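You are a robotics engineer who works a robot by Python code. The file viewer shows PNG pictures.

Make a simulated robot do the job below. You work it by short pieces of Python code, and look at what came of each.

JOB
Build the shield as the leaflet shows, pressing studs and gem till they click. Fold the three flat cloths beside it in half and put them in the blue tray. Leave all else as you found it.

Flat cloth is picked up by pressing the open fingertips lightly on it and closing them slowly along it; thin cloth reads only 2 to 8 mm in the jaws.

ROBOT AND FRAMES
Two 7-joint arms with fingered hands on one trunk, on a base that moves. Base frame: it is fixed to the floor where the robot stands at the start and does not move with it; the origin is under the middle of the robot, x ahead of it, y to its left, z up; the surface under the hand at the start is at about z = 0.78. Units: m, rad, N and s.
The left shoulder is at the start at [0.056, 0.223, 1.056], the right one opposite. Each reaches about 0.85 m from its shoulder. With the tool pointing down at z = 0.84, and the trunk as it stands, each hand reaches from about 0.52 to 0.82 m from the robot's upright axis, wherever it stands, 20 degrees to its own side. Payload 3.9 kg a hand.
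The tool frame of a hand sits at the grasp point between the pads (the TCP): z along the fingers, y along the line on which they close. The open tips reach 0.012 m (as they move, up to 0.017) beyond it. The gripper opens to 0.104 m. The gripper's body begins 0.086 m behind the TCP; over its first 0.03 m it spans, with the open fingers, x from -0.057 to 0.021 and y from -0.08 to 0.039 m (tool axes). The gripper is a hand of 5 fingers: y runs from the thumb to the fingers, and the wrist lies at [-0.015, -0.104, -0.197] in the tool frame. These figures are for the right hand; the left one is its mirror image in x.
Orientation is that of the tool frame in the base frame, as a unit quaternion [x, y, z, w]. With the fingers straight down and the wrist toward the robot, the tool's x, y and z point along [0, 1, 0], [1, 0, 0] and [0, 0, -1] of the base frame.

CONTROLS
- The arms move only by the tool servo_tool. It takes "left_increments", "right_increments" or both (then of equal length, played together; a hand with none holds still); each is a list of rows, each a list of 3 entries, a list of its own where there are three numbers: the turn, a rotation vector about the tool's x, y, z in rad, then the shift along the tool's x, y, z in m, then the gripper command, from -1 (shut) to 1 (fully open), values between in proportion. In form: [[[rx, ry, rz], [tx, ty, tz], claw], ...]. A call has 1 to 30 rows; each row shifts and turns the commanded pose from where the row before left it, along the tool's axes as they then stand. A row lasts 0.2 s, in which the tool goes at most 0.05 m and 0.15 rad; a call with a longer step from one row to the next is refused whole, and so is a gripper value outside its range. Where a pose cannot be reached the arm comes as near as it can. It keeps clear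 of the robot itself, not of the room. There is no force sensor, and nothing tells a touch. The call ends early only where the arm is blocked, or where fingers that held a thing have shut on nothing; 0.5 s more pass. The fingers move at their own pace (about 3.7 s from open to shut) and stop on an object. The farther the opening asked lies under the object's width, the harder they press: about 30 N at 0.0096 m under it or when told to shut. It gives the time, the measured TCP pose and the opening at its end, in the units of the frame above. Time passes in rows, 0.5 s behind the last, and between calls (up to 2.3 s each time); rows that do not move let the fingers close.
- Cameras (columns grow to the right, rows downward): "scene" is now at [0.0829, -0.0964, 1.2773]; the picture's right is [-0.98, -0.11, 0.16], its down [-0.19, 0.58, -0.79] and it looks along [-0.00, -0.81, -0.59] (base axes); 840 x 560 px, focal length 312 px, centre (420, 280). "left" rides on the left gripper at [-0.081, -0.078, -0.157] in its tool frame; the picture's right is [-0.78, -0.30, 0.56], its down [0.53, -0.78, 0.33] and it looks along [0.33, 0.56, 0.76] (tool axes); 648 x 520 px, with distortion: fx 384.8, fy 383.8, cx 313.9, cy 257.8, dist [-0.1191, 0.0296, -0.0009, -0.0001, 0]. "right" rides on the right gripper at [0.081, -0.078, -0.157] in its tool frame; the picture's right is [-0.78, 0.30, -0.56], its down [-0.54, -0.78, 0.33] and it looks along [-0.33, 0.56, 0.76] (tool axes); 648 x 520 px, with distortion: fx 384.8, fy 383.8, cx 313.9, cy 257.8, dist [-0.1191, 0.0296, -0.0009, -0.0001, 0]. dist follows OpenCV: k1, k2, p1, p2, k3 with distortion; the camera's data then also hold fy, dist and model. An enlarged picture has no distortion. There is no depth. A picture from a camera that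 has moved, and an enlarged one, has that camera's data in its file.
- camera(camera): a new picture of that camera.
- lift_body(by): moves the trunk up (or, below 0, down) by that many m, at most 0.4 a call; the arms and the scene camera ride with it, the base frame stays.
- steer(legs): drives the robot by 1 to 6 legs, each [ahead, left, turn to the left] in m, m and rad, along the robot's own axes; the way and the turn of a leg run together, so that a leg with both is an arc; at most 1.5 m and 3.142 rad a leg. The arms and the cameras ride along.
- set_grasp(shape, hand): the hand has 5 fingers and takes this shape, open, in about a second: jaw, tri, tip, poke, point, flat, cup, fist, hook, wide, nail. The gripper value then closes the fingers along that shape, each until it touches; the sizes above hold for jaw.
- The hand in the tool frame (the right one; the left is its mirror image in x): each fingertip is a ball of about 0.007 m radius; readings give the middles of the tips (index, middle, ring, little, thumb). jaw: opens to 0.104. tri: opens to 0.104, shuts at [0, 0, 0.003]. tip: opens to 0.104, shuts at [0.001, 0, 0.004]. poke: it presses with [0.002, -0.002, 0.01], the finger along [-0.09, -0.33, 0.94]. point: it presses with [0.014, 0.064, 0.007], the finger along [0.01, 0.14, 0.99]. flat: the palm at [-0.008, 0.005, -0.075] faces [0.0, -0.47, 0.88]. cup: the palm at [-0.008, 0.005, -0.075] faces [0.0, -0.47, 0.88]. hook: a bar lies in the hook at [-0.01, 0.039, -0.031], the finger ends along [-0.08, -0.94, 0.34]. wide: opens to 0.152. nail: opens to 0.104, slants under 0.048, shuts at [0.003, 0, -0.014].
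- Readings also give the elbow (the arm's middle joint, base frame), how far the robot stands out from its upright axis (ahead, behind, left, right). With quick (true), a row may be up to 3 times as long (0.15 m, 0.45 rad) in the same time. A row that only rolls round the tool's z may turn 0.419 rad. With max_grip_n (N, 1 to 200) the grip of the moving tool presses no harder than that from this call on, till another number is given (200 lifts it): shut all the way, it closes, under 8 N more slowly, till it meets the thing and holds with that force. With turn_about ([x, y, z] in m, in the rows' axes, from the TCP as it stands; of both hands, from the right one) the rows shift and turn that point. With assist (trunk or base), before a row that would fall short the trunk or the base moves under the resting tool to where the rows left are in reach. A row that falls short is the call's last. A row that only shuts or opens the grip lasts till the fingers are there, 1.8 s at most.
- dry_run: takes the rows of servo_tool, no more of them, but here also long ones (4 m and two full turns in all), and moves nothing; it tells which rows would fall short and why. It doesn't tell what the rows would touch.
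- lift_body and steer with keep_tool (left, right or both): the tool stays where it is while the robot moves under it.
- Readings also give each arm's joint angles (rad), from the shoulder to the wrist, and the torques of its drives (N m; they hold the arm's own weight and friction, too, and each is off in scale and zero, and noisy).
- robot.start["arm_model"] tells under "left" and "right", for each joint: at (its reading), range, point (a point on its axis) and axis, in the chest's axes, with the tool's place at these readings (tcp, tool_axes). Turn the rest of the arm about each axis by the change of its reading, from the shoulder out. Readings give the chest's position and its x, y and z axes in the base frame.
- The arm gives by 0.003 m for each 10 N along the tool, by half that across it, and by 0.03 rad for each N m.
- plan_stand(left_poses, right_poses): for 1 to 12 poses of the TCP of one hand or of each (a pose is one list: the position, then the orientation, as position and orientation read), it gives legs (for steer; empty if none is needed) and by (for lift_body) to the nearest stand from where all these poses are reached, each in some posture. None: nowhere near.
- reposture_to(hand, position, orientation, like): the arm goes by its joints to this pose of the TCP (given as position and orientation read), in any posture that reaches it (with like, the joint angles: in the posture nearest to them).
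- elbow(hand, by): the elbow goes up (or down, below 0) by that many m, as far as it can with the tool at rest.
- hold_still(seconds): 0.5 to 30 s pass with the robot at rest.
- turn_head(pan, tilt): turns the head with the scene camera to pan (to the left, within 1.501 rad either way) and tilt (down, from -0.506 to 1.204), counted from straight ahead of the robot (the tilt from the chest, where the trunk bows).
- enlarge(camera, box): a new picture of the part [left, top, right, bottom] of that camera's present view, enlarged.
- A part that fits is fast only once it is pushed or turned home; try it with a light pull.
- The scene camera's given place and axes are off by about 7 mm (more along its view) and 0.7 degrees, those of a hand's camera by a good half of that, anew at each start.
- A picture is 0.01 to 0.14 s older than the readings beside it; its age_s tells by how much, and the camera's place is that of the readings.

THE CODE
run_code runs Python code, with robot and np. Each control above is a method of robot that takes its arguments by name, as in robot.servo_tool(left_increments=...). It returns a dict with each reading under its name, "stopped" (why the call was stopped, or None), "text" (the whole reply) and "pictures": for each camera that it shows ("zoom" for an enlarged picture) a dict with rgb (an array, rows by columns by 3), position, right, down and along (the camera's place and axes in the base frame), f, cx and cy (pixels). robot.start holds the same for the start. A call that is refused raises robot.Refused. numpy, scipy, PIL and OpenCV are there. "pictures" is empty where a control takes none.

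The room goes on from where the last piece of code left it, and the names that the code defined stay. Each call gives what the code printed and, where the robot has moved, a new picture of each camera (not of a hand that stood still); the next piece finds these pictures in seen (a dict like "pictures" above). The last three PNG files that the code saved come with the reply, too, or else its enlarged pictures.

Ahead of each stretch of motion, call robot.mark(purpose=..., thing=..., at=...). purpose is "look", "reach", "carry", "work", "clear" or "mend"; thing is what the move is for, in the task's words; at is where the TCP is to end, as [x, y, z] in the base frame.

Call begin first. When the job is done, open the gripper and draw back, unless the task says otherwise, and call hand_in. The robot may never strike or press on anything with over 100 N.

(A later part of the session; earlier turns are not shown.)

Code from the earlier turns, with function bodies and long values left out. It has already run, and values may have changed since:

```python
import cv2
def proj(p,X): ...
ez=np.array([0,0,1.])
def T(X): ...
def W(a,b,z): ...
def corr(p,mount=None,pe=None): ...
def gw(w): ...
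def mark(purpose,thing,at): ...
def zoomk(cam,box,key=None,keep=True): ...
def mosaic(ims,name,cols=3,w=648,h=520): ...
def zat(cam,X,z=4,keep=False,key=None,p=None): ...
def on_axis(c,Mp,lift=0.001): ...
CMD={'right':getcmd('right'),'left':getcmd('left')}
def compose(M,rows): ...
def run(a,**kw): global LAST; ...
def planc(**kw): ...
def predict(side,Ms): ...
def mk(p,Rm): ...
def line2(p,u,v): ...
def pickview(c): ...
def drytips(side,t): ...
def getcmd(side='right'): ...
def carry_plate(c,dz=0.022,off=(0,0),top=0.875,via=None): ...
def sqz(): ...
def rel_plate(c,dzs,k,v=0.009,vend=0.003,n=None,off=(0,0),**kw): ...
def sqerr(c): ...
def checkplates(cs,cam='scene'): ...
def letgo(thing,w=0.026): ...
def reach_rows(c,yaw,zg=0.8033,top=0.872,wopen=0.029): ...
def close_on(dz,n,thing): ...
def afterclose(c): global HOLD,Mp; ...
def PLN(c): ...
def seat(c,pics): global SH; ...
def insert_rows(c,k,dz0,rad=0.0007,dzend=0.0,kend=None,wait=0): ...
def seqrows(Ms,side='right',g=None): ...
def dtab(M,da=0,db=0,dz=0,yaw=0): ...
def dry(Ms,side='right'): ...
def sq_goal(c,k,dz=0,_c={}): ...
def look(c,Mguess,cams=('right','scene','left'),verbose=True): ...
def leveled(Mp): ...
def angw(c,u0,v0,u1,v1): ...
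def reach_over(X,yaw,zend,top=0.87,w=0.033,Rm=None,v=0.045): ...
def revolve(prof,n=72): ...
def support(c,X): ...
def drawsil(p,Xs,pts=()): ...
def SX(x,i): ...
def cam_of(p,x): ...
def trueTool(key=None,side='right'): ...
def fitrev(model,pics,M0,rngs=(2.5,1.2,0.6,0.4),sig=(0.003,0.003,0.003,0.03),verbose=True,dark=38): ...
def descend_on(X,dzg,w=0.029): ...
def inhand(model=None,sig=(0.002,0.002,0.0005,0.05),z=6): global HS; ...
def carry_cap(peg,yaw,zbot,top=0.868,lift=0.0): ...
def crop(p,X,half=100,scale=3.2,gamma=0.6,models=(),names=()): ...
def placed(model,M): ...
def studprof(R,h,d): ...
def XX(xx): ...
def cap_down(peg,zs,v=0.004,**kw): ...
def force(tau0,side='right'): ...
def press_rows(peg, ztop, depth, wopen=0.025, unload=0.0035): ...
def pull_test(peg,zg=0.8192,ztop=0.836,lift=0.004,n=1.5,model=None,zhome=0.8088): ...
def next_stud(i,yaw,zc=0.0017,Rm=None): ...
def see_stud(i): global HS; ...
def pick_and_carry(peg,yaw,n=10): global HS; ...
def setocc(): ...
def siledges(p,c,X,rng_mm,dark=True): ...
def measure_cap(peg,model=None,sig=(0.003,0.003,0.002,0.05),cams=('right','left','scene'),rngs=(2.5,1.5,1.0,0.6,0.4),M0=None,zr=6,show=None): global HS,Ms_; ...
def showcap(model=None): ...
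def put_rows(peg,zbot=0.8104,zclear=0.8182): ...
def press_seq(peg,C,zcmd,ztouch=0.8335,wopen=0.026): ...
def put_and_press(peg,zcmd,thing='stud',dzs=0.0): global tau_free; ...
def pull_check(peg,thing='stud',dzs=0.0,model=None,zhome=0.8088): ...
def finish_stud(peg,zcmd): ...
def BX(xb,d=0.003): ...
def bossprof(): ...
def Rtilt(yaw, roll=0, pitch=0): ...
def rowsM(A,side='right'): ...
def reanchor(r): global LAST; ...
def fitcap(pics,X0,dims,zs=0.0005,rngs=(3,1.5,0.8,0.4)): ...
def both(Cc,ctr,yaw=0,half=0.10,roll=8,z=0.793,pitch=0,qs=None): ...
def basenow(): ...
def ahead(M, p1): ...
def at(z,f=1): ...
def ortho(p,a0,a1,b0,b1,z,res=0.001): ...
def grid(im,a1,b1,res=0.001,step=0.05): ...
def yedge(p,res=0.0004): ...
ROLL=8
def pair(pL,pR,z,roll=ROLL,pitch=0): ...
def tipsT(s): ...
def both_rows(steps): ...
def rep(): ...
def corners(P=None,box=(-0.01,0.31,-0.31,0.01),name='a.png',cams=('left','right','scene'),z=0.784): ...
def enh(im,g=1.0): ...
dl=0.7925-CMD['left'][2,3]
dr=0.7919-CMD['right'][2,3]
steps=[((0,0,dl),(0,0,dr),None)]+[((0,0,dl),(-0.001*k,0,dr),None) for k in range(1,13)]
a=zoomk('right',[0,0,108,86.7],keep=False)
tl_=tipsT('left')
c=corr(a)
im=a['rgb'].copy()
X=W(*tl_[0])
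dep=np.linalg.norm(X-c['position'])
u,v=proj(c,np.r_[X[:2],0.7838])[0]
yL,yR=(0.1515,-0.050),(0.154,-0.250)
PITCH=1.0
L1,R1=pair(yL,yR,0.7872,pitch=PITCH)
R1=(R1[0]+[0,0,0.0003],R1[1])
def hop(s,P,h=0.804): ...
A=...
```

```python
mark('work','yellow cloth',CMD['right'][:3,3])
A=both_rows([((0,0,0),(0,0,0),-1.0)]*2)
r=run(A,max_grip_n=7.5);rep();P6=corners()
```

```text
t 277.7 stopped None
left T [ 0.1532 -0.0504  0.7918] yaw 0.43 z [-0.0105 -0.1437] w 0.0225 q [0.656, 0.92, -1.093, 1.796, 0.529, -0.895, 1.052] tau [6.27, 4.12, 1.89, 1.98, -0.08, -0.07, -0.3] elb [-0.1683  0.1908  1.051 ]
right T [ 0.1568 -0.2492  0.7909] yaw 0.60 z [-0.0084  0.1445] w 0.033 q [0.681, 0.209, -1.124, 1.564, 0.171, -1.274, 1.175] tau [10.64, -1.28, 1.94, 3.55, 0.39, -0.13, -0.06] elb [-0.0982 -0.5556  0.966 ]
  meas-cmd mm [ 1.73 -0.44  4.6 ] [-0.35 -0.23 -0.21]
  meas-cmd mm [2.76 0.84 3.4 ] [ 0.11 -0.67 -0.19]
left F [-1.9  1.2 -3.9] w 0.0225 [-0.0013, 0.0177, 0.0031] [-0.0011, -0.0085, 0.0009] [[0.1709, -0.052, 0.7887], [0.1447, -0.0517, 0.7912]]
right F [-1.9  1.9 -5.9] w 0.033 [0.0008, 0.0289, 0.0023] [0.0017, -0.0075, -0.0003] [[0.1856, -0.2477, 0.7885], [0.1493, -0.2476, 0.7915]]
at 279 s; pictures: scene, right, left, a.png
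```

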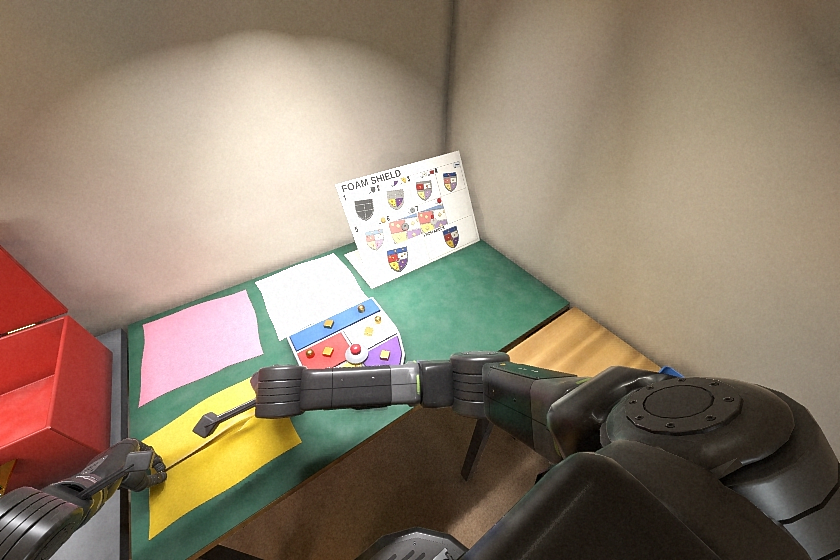

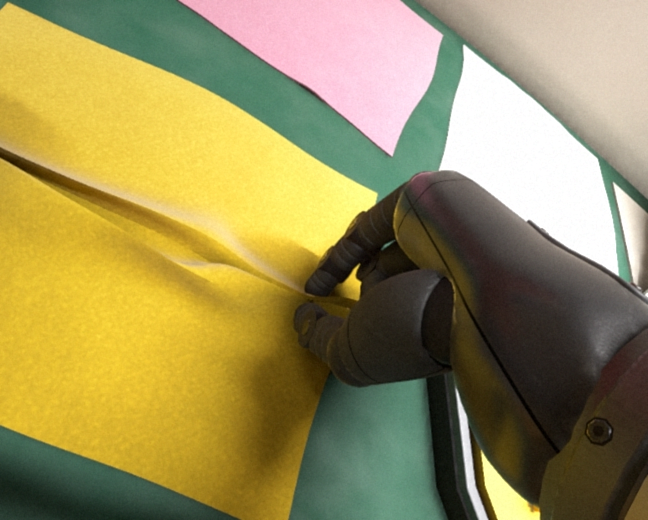

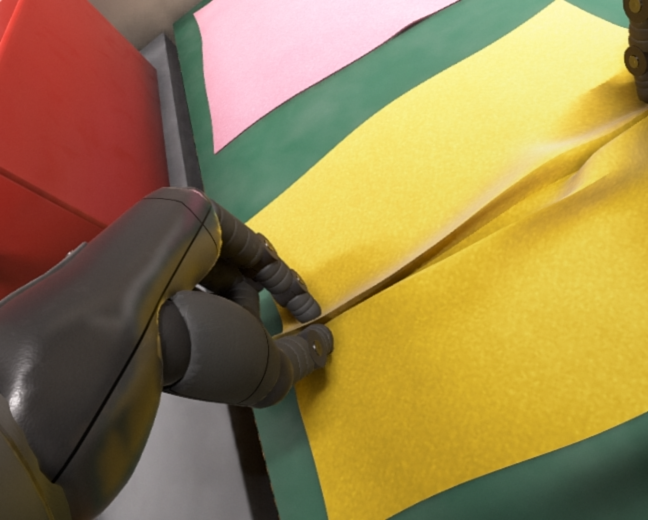

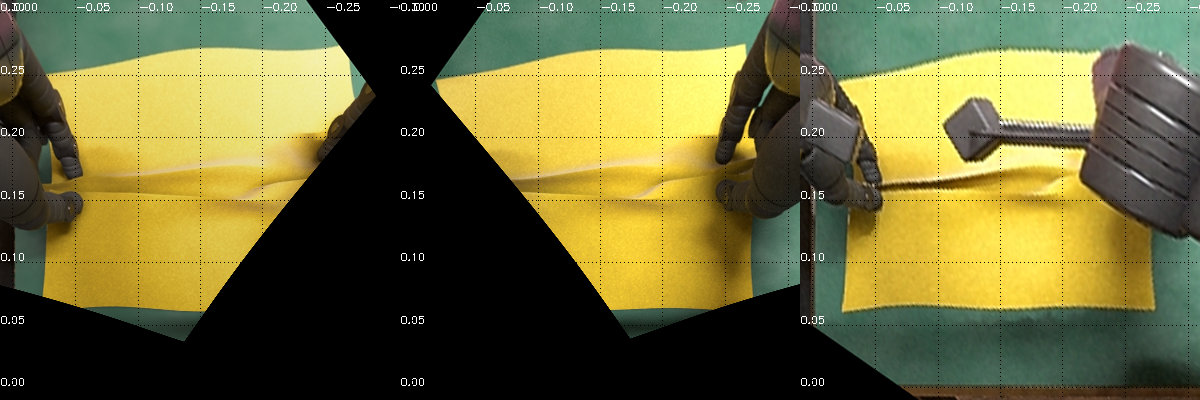

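```python
A=both_rows([((0,0,0.002),(0,0,0.0015),-1.0)]*3)
r=run(A,max_grip_n=15);rep()
tl_=tipsT('left');tr_=tipsT('right')
a=zat('left',W(*tl_.mean(0)),3.5);b=zat('scene',W(*tl_.mean(0)),6);c_=zat('right',W(*tr_.mean(0)),3.5);d_=zoomk('left',[448,30,648,190.5],keep=False)
mosaic([p['rgb'] for p in (a,b,c_,d_)],'b.png',2);P7=corners()
```

```text
t 279.7 stopped None
left T [ 0.1514 -0.0497  0.7919] yaw 0.41 z [-0.0166 -0.1419] w 0.0102 q [0.656, 0.922, -1.094, 1.798, 0.534, -0.901, 1.051] tau [7.04, 3.95, 3.18, 2.05, -0.33, 0.34, -0.2] elb [-0.1683  0.1908  1.051 ]
right T [ 0.1544 -0.2486  0.7907] yaw 0.71 z [-0.0168  0.1432] w 0.0147 q [0.681, 0.209, -1.124, 1.566, 0.178, -1.279, 1.171] tau [13.44, -0.78, 3.45, 3.47, -0.5, 0.16, -0.05] elb [-0.0982 -0.5556  0.966 ]
  meas-cmd mm [-0.12  0.28  2.7 ] [-0.13  0.07 -0.23]
  meas-cmd mm [0.44 1.4  1.7 ] [ 0.19 -0.2  -0.08]
left F [-0.3  0.3 -3.1] w 0.0102 [-0.0025, 0.0107, 0.0029] [-0.0016, -0.0047, 0.0009] [[0.1621, -0.0525, 0.7892], [0.1467, -0.0515, 0.7913]]
right F [ 2.   0.2 -4.1] w 0.0147 [0.0008, 0.0183, 0.003] [0.0009, 0.0029, -0.0002] [[0.1727, -0.2472, 0.7876], [0.1573, -0.2477, 0.791]]
at 280 s; pictures: scene, right, b.png, a.png
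```

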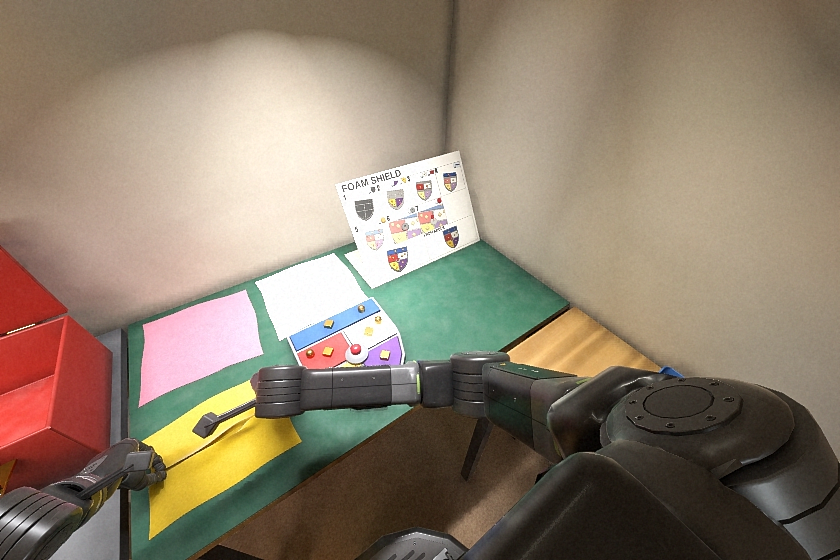

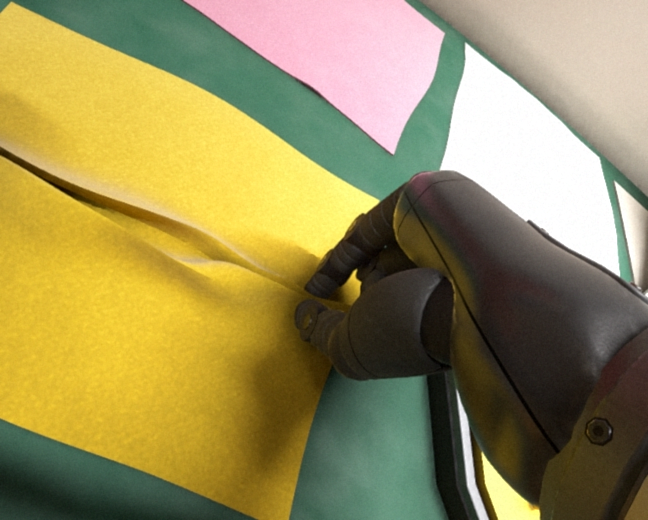

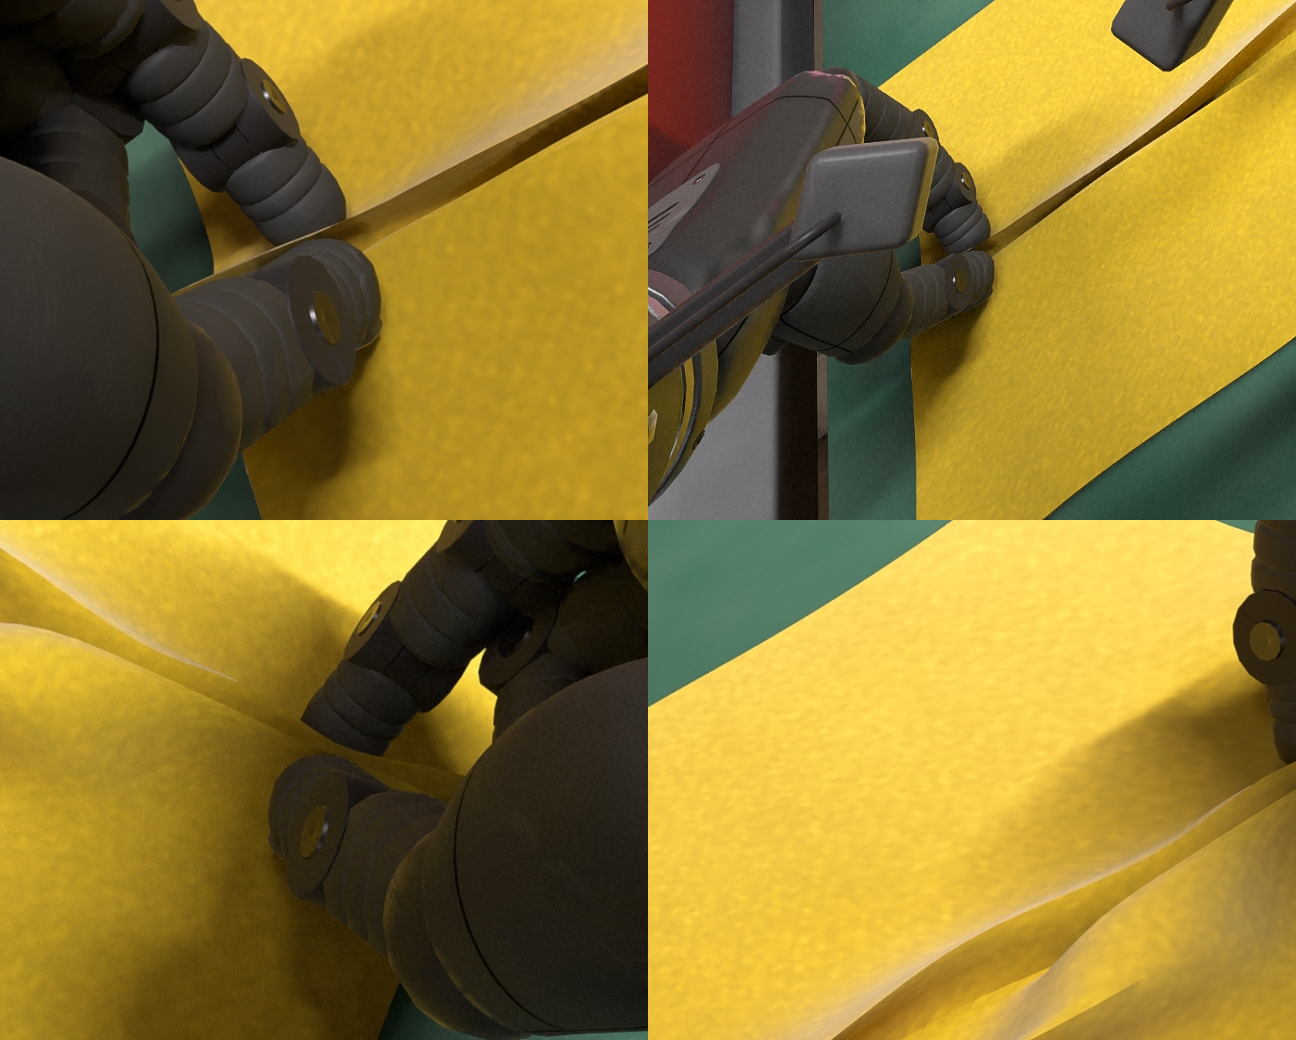

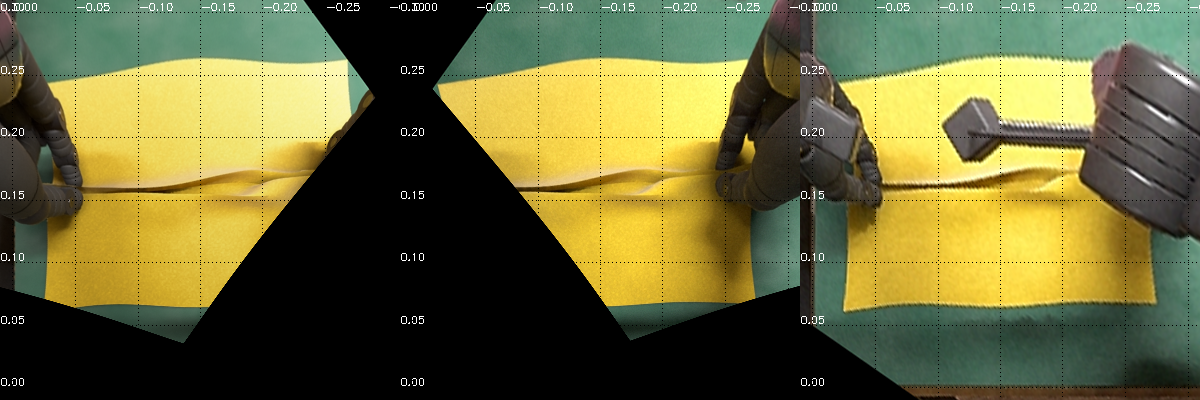

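```python
mark('work','yellow cloth',CMD['right'][:3,3]+[0,0,0.17])
A=both_rows([((0,0,z),(0,0,z),-1.0) for z in (0.004,0.010,0.019,0.030,0.040,0.046)])
r=run(A);rep()
tl_=tipsT('left');tr_=tipsT('right')
a=zat('left',W(*tl_.mean(0)),3);c_=zat('right',W(*tr_.mean(0)),3);b=zoomk('scene',[110,370,330,516.7],keep=False)
mosaic([p['rgb'] for p in (a,c_,b)],'b.png',2)
```

```text
t 281.3 stopped None
left T [ 0.1519 -0.0497  0.8353] yaw 0.41 z [-0.017  -0.1391] w 0.009 q [0.73, 0.969, -1.086, 1.892, 0.613, -0.988, 1.047] tau [8.29, 3.67, 4.38, 2.51, -0.34, 0.55, -0.17] elb [-0.1644  0.2006  1.071 ]
right T [ 0.155  -0.2495  0.8345] yaw 0.72 z [-0.0208  0.1411] w 0.0138 q [0.737, 0.22, -1.1, 1.66, 0.237, -1.396, 1.161] tau [15.49, -1.36, 4.46, 4.96, -0.58, 0.34, -0.05] elb [-0.0842 -0.5592  0.979 ]
  meas-cmd mm [0.42 0.26 0.1 ] [ 0.03  0.04 -0.24]
  meas-cmd mm [ 0.97  0.52 -0.5 ] [ 0.15  0.06 -0.07]
left F [ 0.4 -0.3 -0.9] w 0.009 [-0.0025, 0.0107, 0.0029] [-0.0018, -0.003, 0.0008] [[0.1626, -0.0525, 0.8326], [0.1489, -0.0517, 0.8348]]
right F [ 0.3 -0.4  1.4] w 0.0138 [-0.0003, 0.0181, 0.0029] [0.0009, 0.0029, -0.0002] [[0.173, -0.2491, 0.8312], [0.1579, -0.2486, 0.8348]]
at 281 s; pictures: scene, right, left, b.png
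```

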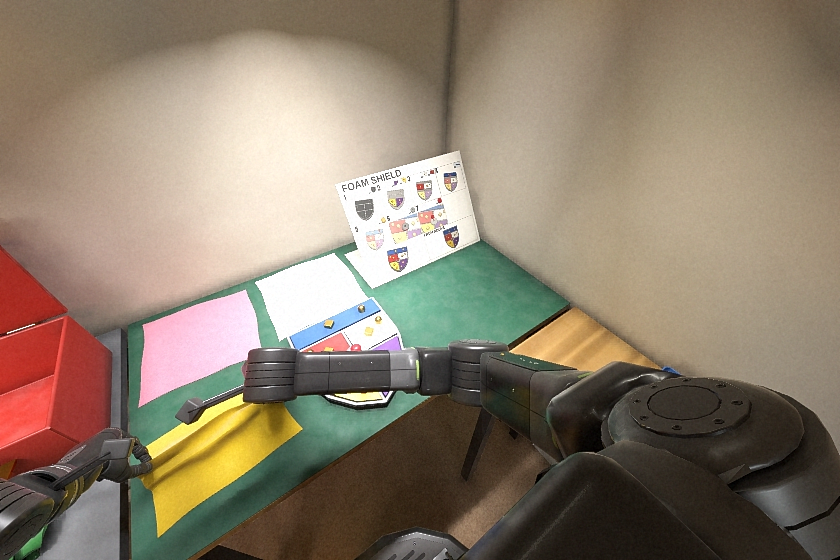

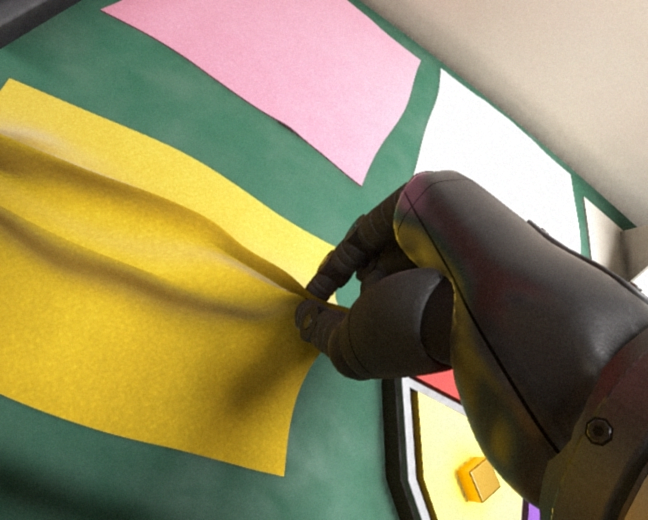

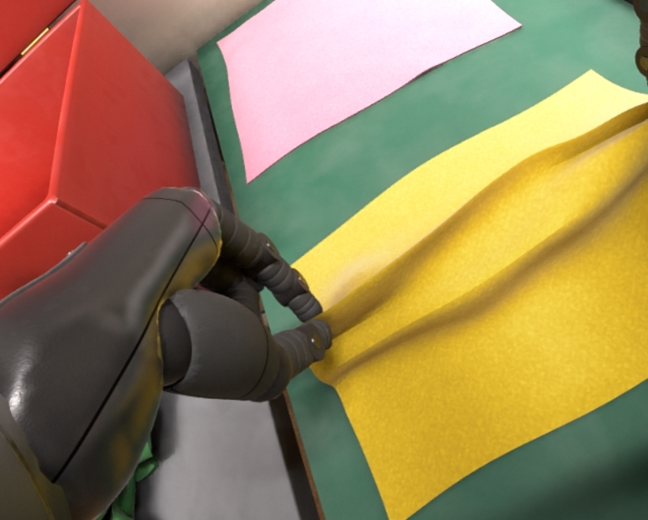

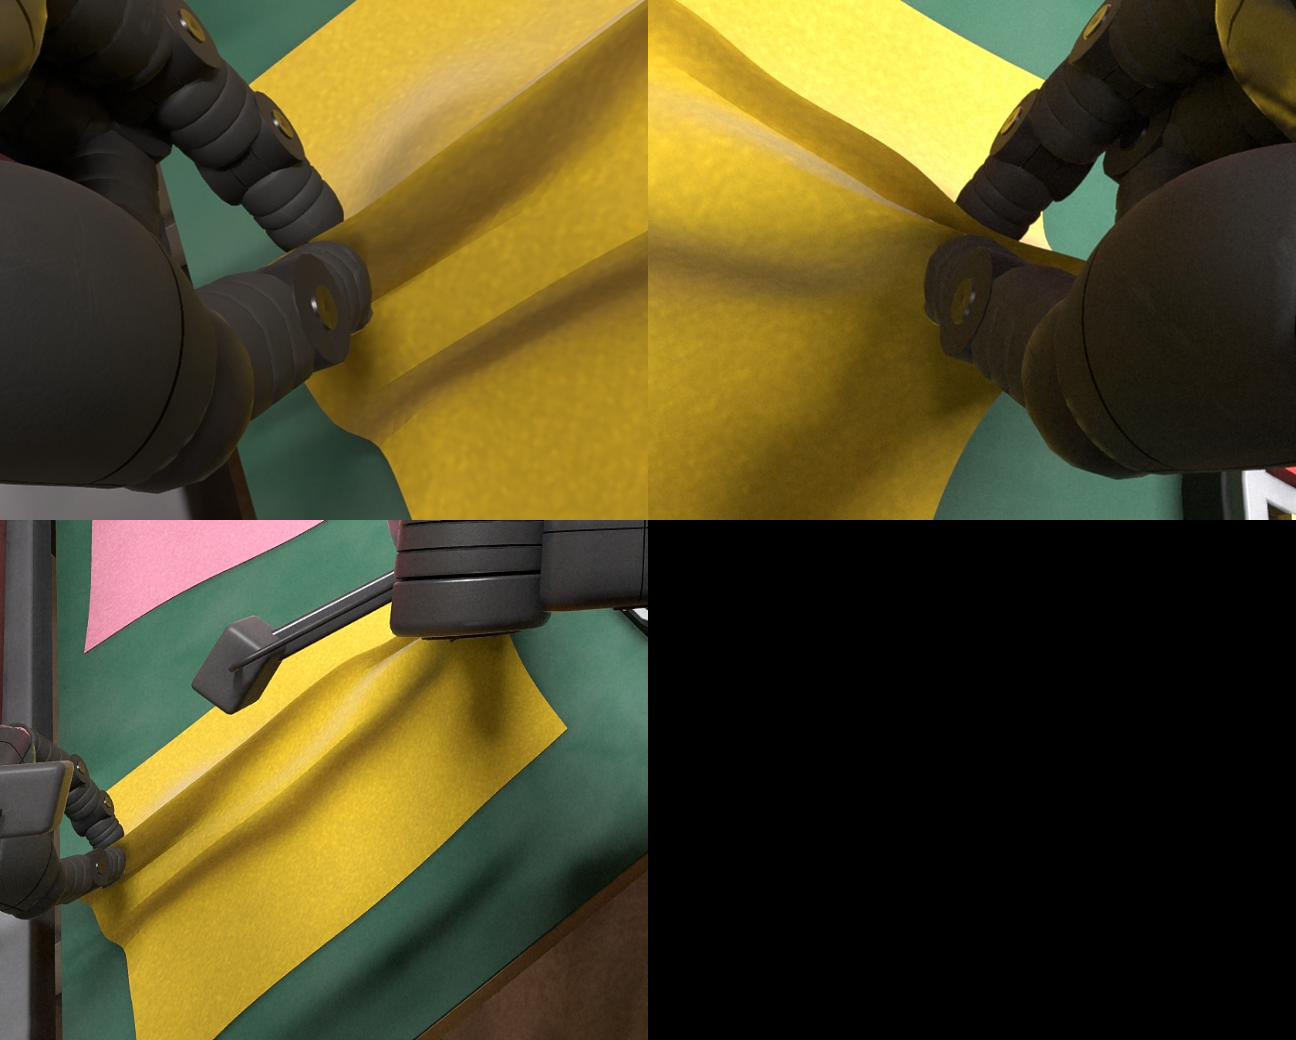

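```python
mark('mend','yellow cloth',CMD['right'][:3,3]+[0,0,-0.038])
A=both_rows([((0,0,z),(0,0,z),-1.0) for z in (-0.008,-0.020,-0.031,-0.037)]+[((0,0,-0.037),(0,0,-0.037),gw(0.032))])
r=run(A);rep();P8=corners()
```

```text
t 283.5 stopped None
left T [ 0.1517 -0.05    0.7988] yaw 0.41 z [-0.017  -0.1391] w 0.033 q [0.674, 0.93, -1.1, 1.817, 0.546, -0.916, 1.054] tau [8.6, 4.1, 4.2, 2.62, -0.37, 0.57, -0.12] elb [-0.1671  0.1933  1.056 ]
right T [ 0.1545 -0.2493  0.7978] yaw 0.71 z [-0.0191  0.1399] w 0.0339 q [0.689, 0.213, -1.121, 1.587, 0.188, -1.304, 1.169] tau [14.58, -1.63, 4.03, 4.9, -0.61, 0.41, 0.02] elb [-0.0956 -0.5569  0.968 ]
  meas-cmd mm [ 0.2  -0.03  0.6 ] [ 0.03  0.04 -0.24]
  meas-cmd mm [ 0.49  0.67 -0.2 ] [ 0.06 -0.01 -0.07]
left F [-0.3  0.5  0.1] w 0.033 [0.0002, 0.0238, 0.004] [0.0003, -0.0245, 0.0024] [[0.1754, -0.0502, 0.7944], [0.1272, -0.0502, 0.7968]]
right F [ 0.4  0.4 -0. ] w 0.0339 [-0.0001, 0.0225, 0.0051] [0.0001, -0.0238, 0.0027] [[0.1769, -0.2484, 0.7923], [0.1306, -0.2492, 0.7956]]
at 284 s; pictures: scene, right, left, a.png
```

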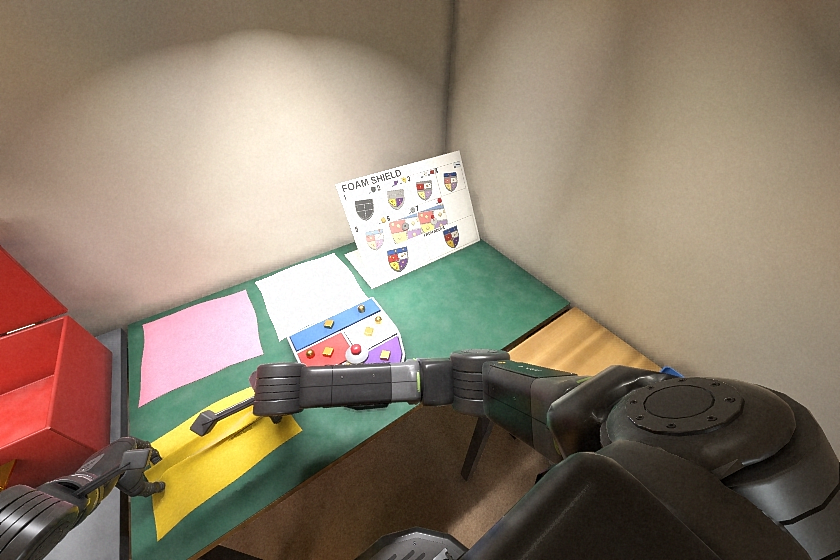

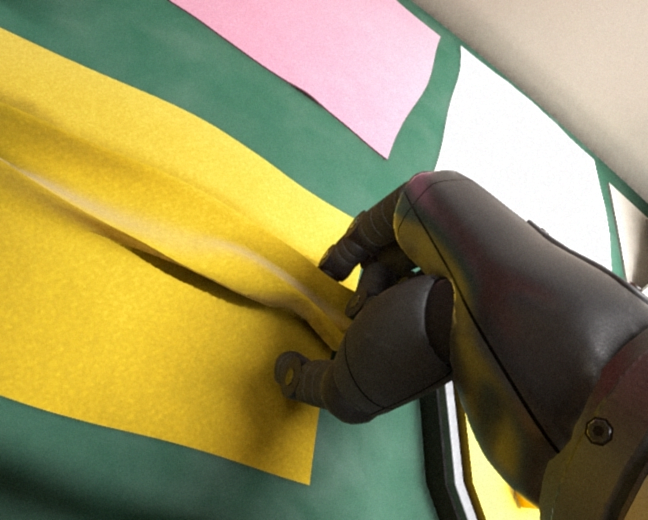

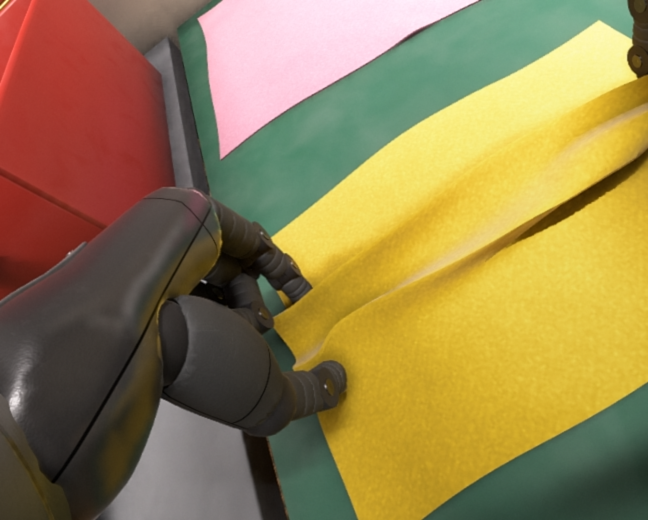

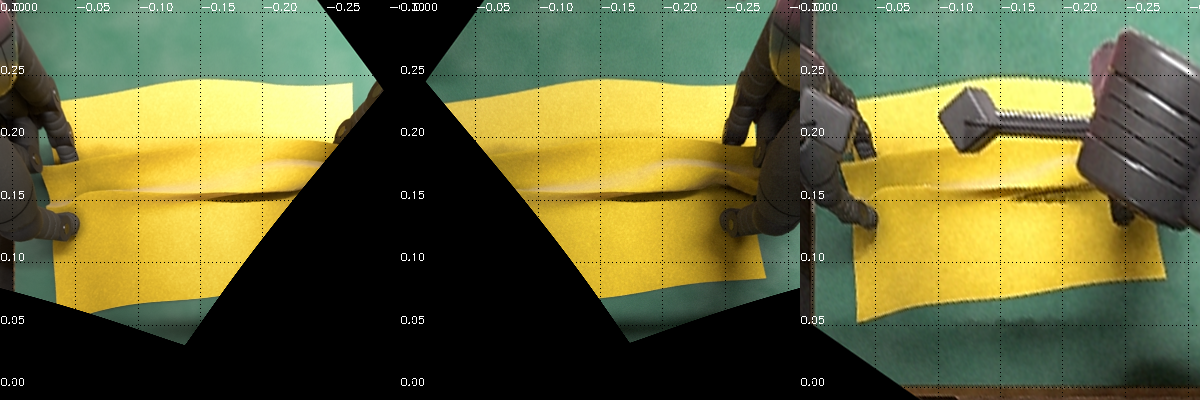

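```python
IDX=np.array([0,0.022,0.0043])
def idxpose(s,a,b,z,pitch=7):
    Rm=Rtilt(0,ROLL if s=='left' else -ROLL,pitch);return (W(a,b,z)-Rm@IDX,Rm)
Ls=idxpose('left',0.118,-0.052,0.7850);Rs=idxpose('right',0.128,-0.252,0.7848)
A=planc(left=hop('left',Ls,0.828),right=hop('right',Rs,0.828),gl=gw(0.030),gr=gw(0.030),blend=0.015,vend=0.003,v=0.025)
print(np.array([T(M[:3,3]) for M in rowsM(A,'right')]).round(4))
for s,P in (('left',idxpose('left',0.036,-0.052,0.785)),('right',idxpose('right',0.028,-0.252,0.785))): predict(s,[mk(*P)])
mark('mend','yellow cloth',Rs[0]);r=run(A);rep();P9=corners()
```

```text
[[ 0.154  -0.25    0.8115]
 [ 0.1476 -0.2504  0.8262]
 [ 0.1284 -0.2515  0.828 ]
 [ 0.1108 -0.2525  0.8246]
 [ 0.1067 -0.2528  0.8076]
 [ 0.1067 -0.2528  0.7942]
 [ 0.1067 -0.2528  0.7917]]
pred [ 0.45  1.13 -1.12  2.18  0.41 -1.    1.26] err 0.0000 margin 0.33 elbow [-0.228  0.234  1.078] wrist [-0.065 -0.008  0.996]
pred [ 0.49  0.3  -1.22  1.98  0.09 -1.56  1.32] err 0.0000 margin 0.44 elbow [-0.153 -0.582  0.937] wrist [-0.073 -0.296  0.996]
t 285.5 stopped None
left T [ 0.0972 -0.0507  0.795 ] yaw -0.43 z [-0.1159 -0.14  ] w 0.0309 q [0.642, 1.007, -1.129, 1.941, 0.602, -0.974, 1.08] tau [5.86, 4.52, 2.54, 2.1, -0.11, 0.29, -0.17] elb [-0.1842  0.2085  1.0671]
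right T [ 0.107  -0.2524  0.7936] yaw 0.53 z [-0.1211  0.1392] w 0.0279 q [0.644, 0.239, -1.122, 1.693, 0.246, -1.412, 1.187] tau [12.13, -1.53, 2.68, 3.42, -0.29, 0.31, -0.01] elb [-0.1084 -0.5656  0.96  ]
  meas-cmd mm [0.5  0.55 3.1 ] [-0.16 -0.27  0.07]
  meas-cmd mm [0.29 0.42 1.9 ] [ 0.01 -0.03  0.04]
left F [-2.2  1.9 -3.4] w 0.0309 [0.0005, 0.0216, 0.0039] [0.0002, -0.0237, 0.0032] [[0.1182, -0.0509, 0.7886], [0.0733, -0.0507, 0.7946]]
right F [ 1.6  2.2 -6.3] w 0.0279 [-0.001, 0.0203, 0.0035] [0.0001, -0.0232, 0.0031] [[0.1267, -0.2527, 0.7876], [0.0836, -0.252, 0.7934]]
at 285 s; pictures: scene, right, left, a.png
```

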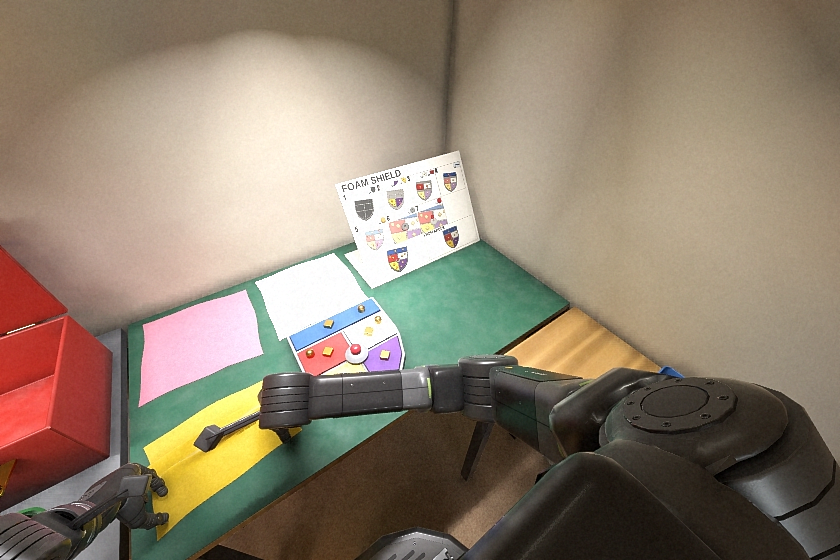

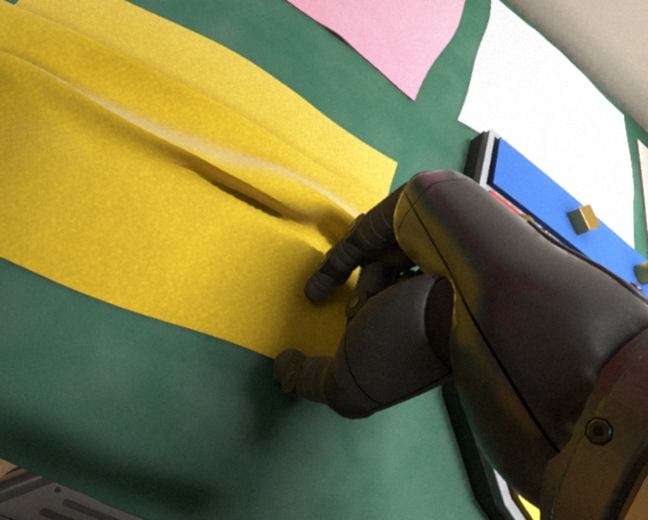

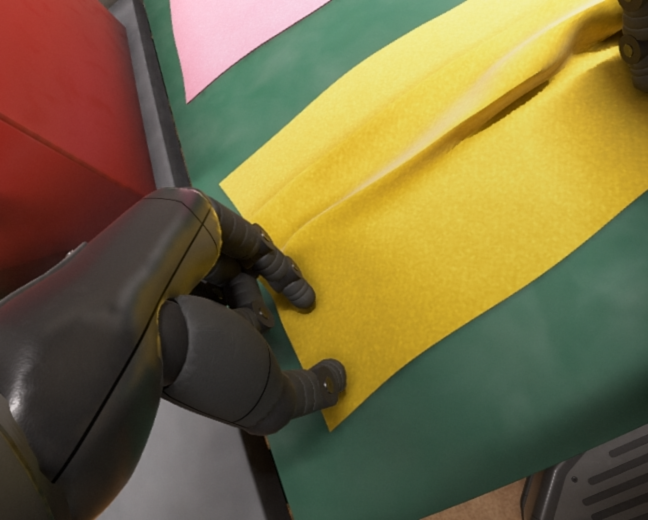

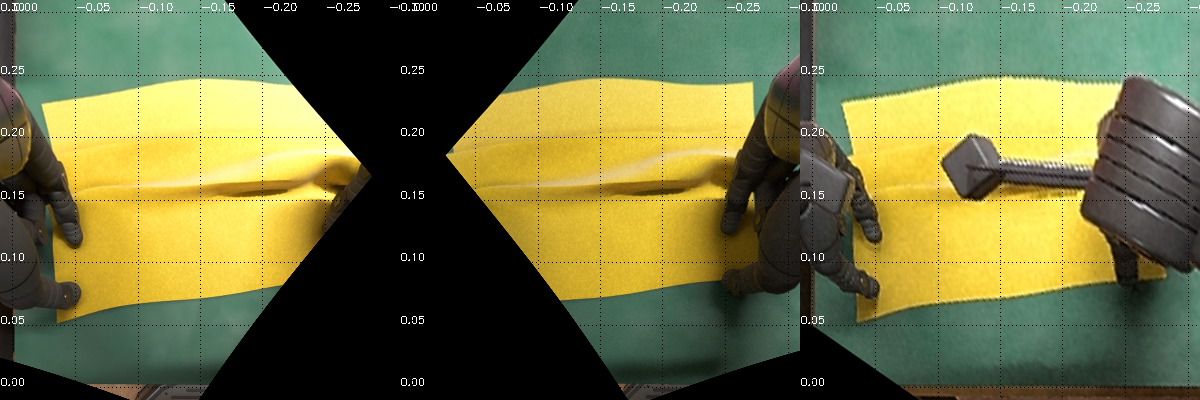

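```python
fs=[0.02,0.06,0.12,0.2,0.29,0.38,0.47,0.56,0.65,0.74,0.82,0.89,0.95,0.985,1.0]
A=both_rows([((-0.078*f,0.004*f,0),(-0.096*f,0.004*f,0.0004),None) for f in fs])
d=robot.dry_run(**A);assert 'every row' in d['text']
mark('mend','yellow cloth',dtab(CMD['right'],-0.096)[:3,3]);r=run(A);rep();P9=corners(box=(-0.05,0.27,-0.31,0.01))
```

```text
t 289.0 stopped None
left T [ 0.0201 -0.0468  0.7952] yaw -0.43 z [-0.1159 -0.14  ] w 0.0309 q [0.475, 1.154, -1.122, 2.178, 0.429, -0.974, 1.251] tau [3.67, 5.15, 1.17, 2.59, 0.1, 0.01, -0.27] elb [-0.2289  0.233   1.085 ]
right T [ 0.0127 -0.2487  0.7943] yaw 0.51 z [-0.1156  0.1402] w 0.0297 q [0.517, 0.288, -1.23, 1.963, 0.101, -1.569, 1.33] tau [8.09, -1.15, 1.41, 4.06, 0.52, -0.07, -0.07] elb [-0.1458 -0.5799  0.938 ]
  meas-cmd mm [1.38 0.43 3.3 ] [-0.16 -0.27  0.07]
  meas-cmd mm [1.97 0.04 2.2 ] [-0.04 -0.35  0.01]
left F [-6.7  4.8 -2.9] w 0.0309 [0.0005, 0.0216, 0.0039] [0.0002, -0.0237, 0.0032] [[0.0411, -0.047, 0.7888], [-0.0038, -0.0469, 0.7948]]
right F [-6.7  3.  -6.6] w 0.0297 [-0.0002, 0.0222, 0.0043] [0.0001, -0.0232, 0.0031] [[0.0342, -0.2481, 0.7875], [-0.0107, -0.2484, 0.7939]]
at 289 s; pictures: scene, right, left, a.png
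```

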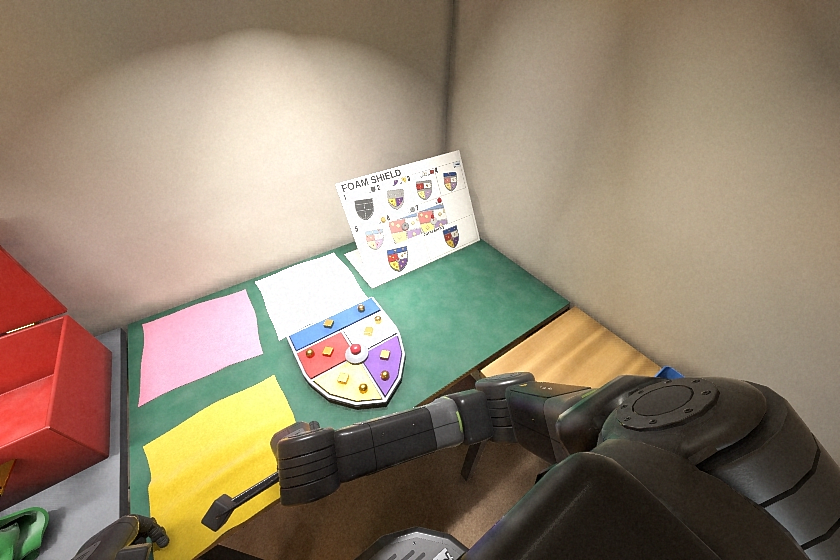

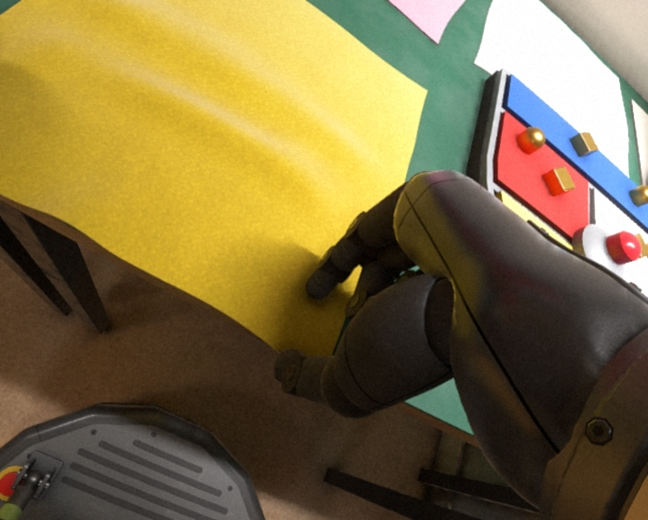

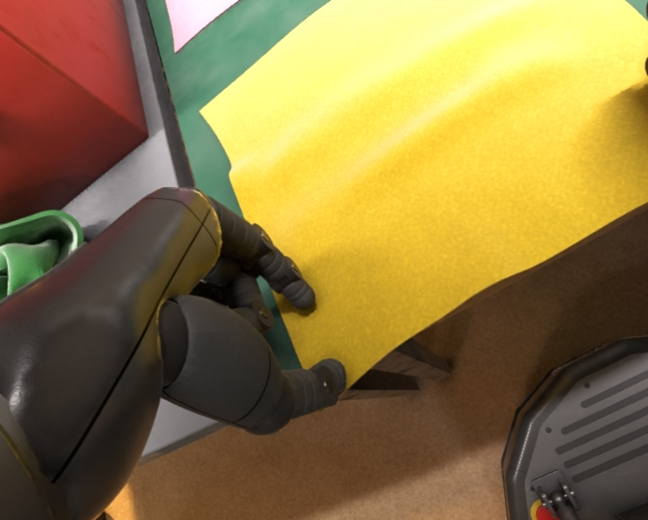

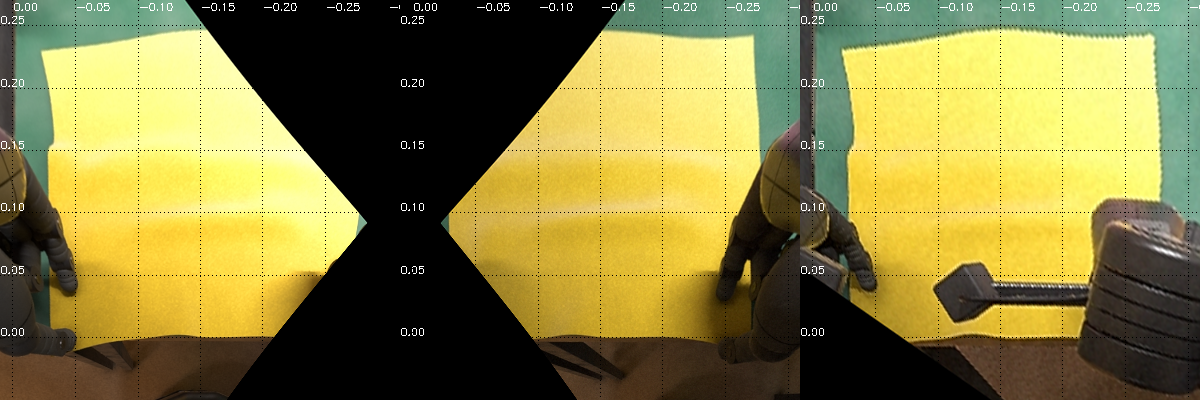

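```python
yL,yR=(0.1115,-0.053),(0.1175,-0.253)
L1,R1=pair(yL,yR,0.7878,pitch=1.0);R1=(R1[0]+[0,0,0.0006],R1[1])
A=planc(left=hop('left',L1,0.808),right=hop('right',R1,0.808),gl=gw(0.034),gr=gw(0.034),gfrac=(0.1,0.5),blend=0.01,vend=0.002,v=0.025)
mark('mend','yellow cloth',R1[0]);r=run(A);rep();P9=corners(box=(-0.05,0.27,-0.31,0.01))
```

```text
t 291.4 stopped None
left T [ 0.1122 -0.0526  0.7924] yaw 1.68 z [-0.0056 -0.1388] w 0.0342 q [0.586, 0.986, -1.101, 1.941, 0.428, -0.941, 1.182] tau [5.25, 3.95, 1.79, 2.44, -0.01, 0.31, -0.11] elb [-0.1891  0.2046  1.056 ]
right T [ 0.1185 -0.2526  0.7917] yaw 1.68 z [-0.0159  0.1392] w 0.0327 q [0.639, 0.26, -1.162, 1.7, 0.147, -1.337, 1.213] tau [11.73, -1.13, 2.75, 3.73, -0.18, 0.18, -0.05] elb [-0.1105 -0.5717  0.959 ]
  meas-cmd mm [0.68 0.43 4.6 ] [-0.1  -0.43  0.04]
  meas-cmd mm [1.03 0.37 3.3 ] [-0.07 -0.3  -0.11]
left F [-3.6  1.4 -3.9] w 0.0342 [0.0003, 0.0223, 0.0038] [-0.0004, -0.0246, 0.003] [[0.1344, -0.0521, 0.7884], [0.0876, -0.0541, 0.7897]]
right F [-0.4  1.3 -5. ] w 0.0327 [0.0002, 0.0238, 0.0047] [-0.0002, -0.0258, 0.0032] [[0.1422, -0.2511, 0.7868], [0.0927, -0.2531, 0.7888]]
at 291 s; pictures: scene, right, left, a.png
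```

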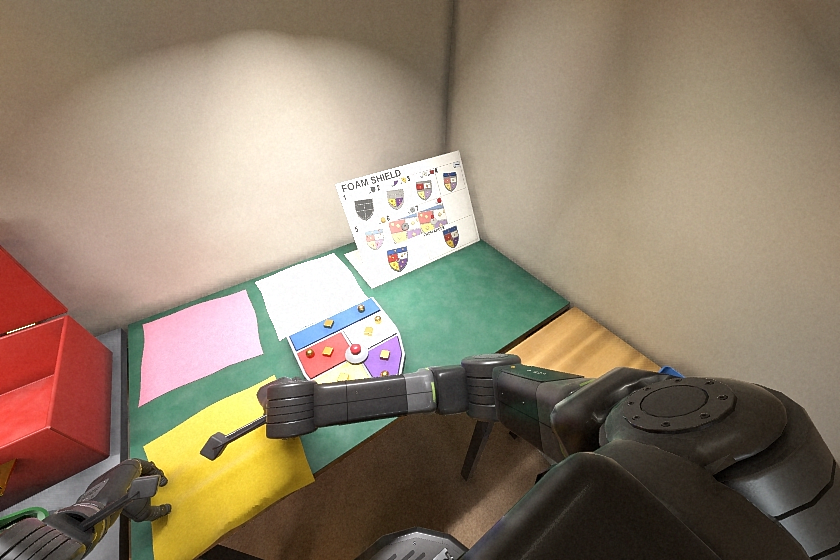

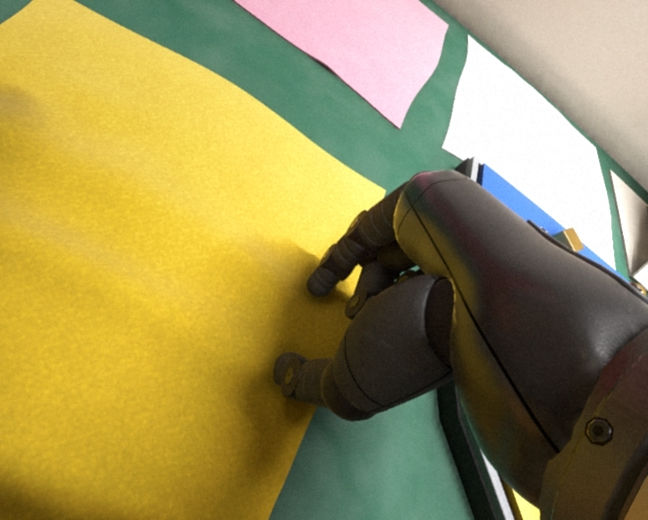

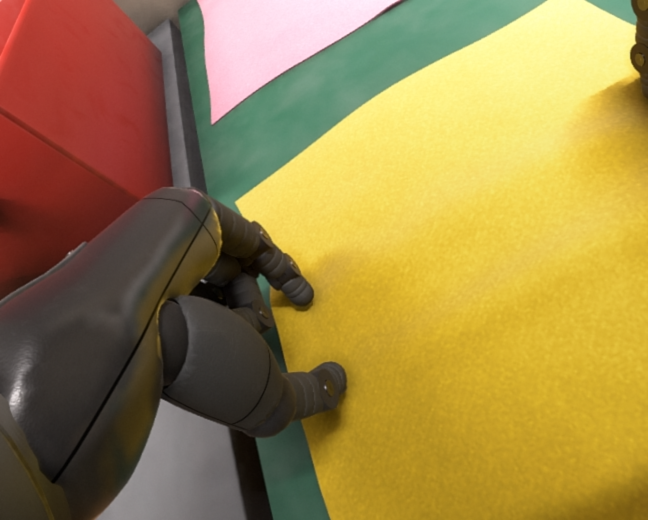

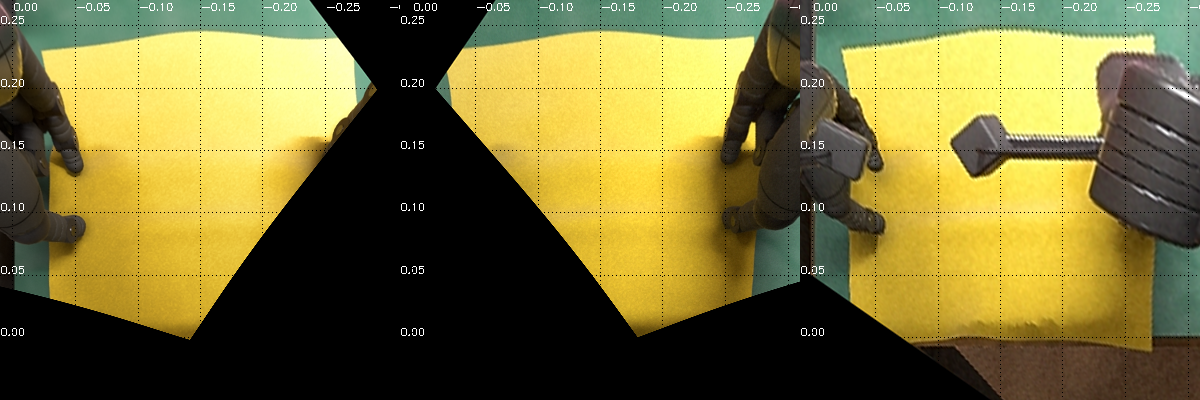

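```python
mark('work','yellow cloth',CMD['right'][:3,3])
A=both_rows([((0,0,0),(0,0,0),-1.0)])
r=run(A,max_grip_n=7.5);rep();P6=corners(box=(-0.05,0.27,-0.31,0.01))
def closeups(name='b.png'):
    tl_=tipsT('left');tr_=tipsT('right')
    a=zat('left',W(*tl_.mean(0)),3);c_=zat('right',W(*tr_.mean(0)),3)
    mosaic([p['rgb'] for p in (a,c_)],name,2)
closeups()
```

```text
t 294.8 stopped None
left T [ 0.1132 -0.0524  0.792 ] yaw 1.60 z [-0.004 -0.14 ] w 0.0021 q [0.585, 0.986, -1.101, 1.939, 0.424, -0.937, 1.183] tau [4.6, 3.83, 1.76, 2.34, 0.07, 0.22, -0.19] elb [-0.1891  0.2046  1.055 ]
right T [ 0.1198 -0.2528  0.7909] yaw 1.67 z [-0.0131  0.1397] w 0.0102 q [0.637, 0.26, -1.162, 1.698, 0.141, -1.333, 1.215] tau [11.02, -1.15, 1.95, 3.96, 0.19, 0.03, -0.05] elb [-0.1115 -0.572   0.959 ]
  meas-cmd mm [1.69 0.58 4.2 ] [-0.2  -0.5  -0.05]
  meas-cmd mm [2.26 0.18 2.5 ] [-0.1  -0.46 -0.12]
left F [-3.8  1.3 -4.6] w 0.0021 [-0.0013, 0.0106, 0.0045] [0.0004, 0.0012, 0.0023] [[0.1238, -0.054, 0.7876], [0.1144, -0.0523, 0.7897]]
right F [-2.6  1.6 -4.8] w 0.0102 [0.0014, 0.0172, 0.0032] [0.001, 0.002, 0.0013] [[0.1369, -0.2505, 0.7878], [0.1217, -0.2516, 0.7897]]
at 295 s; pictures: scene, right, left, a.png, b.png
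```

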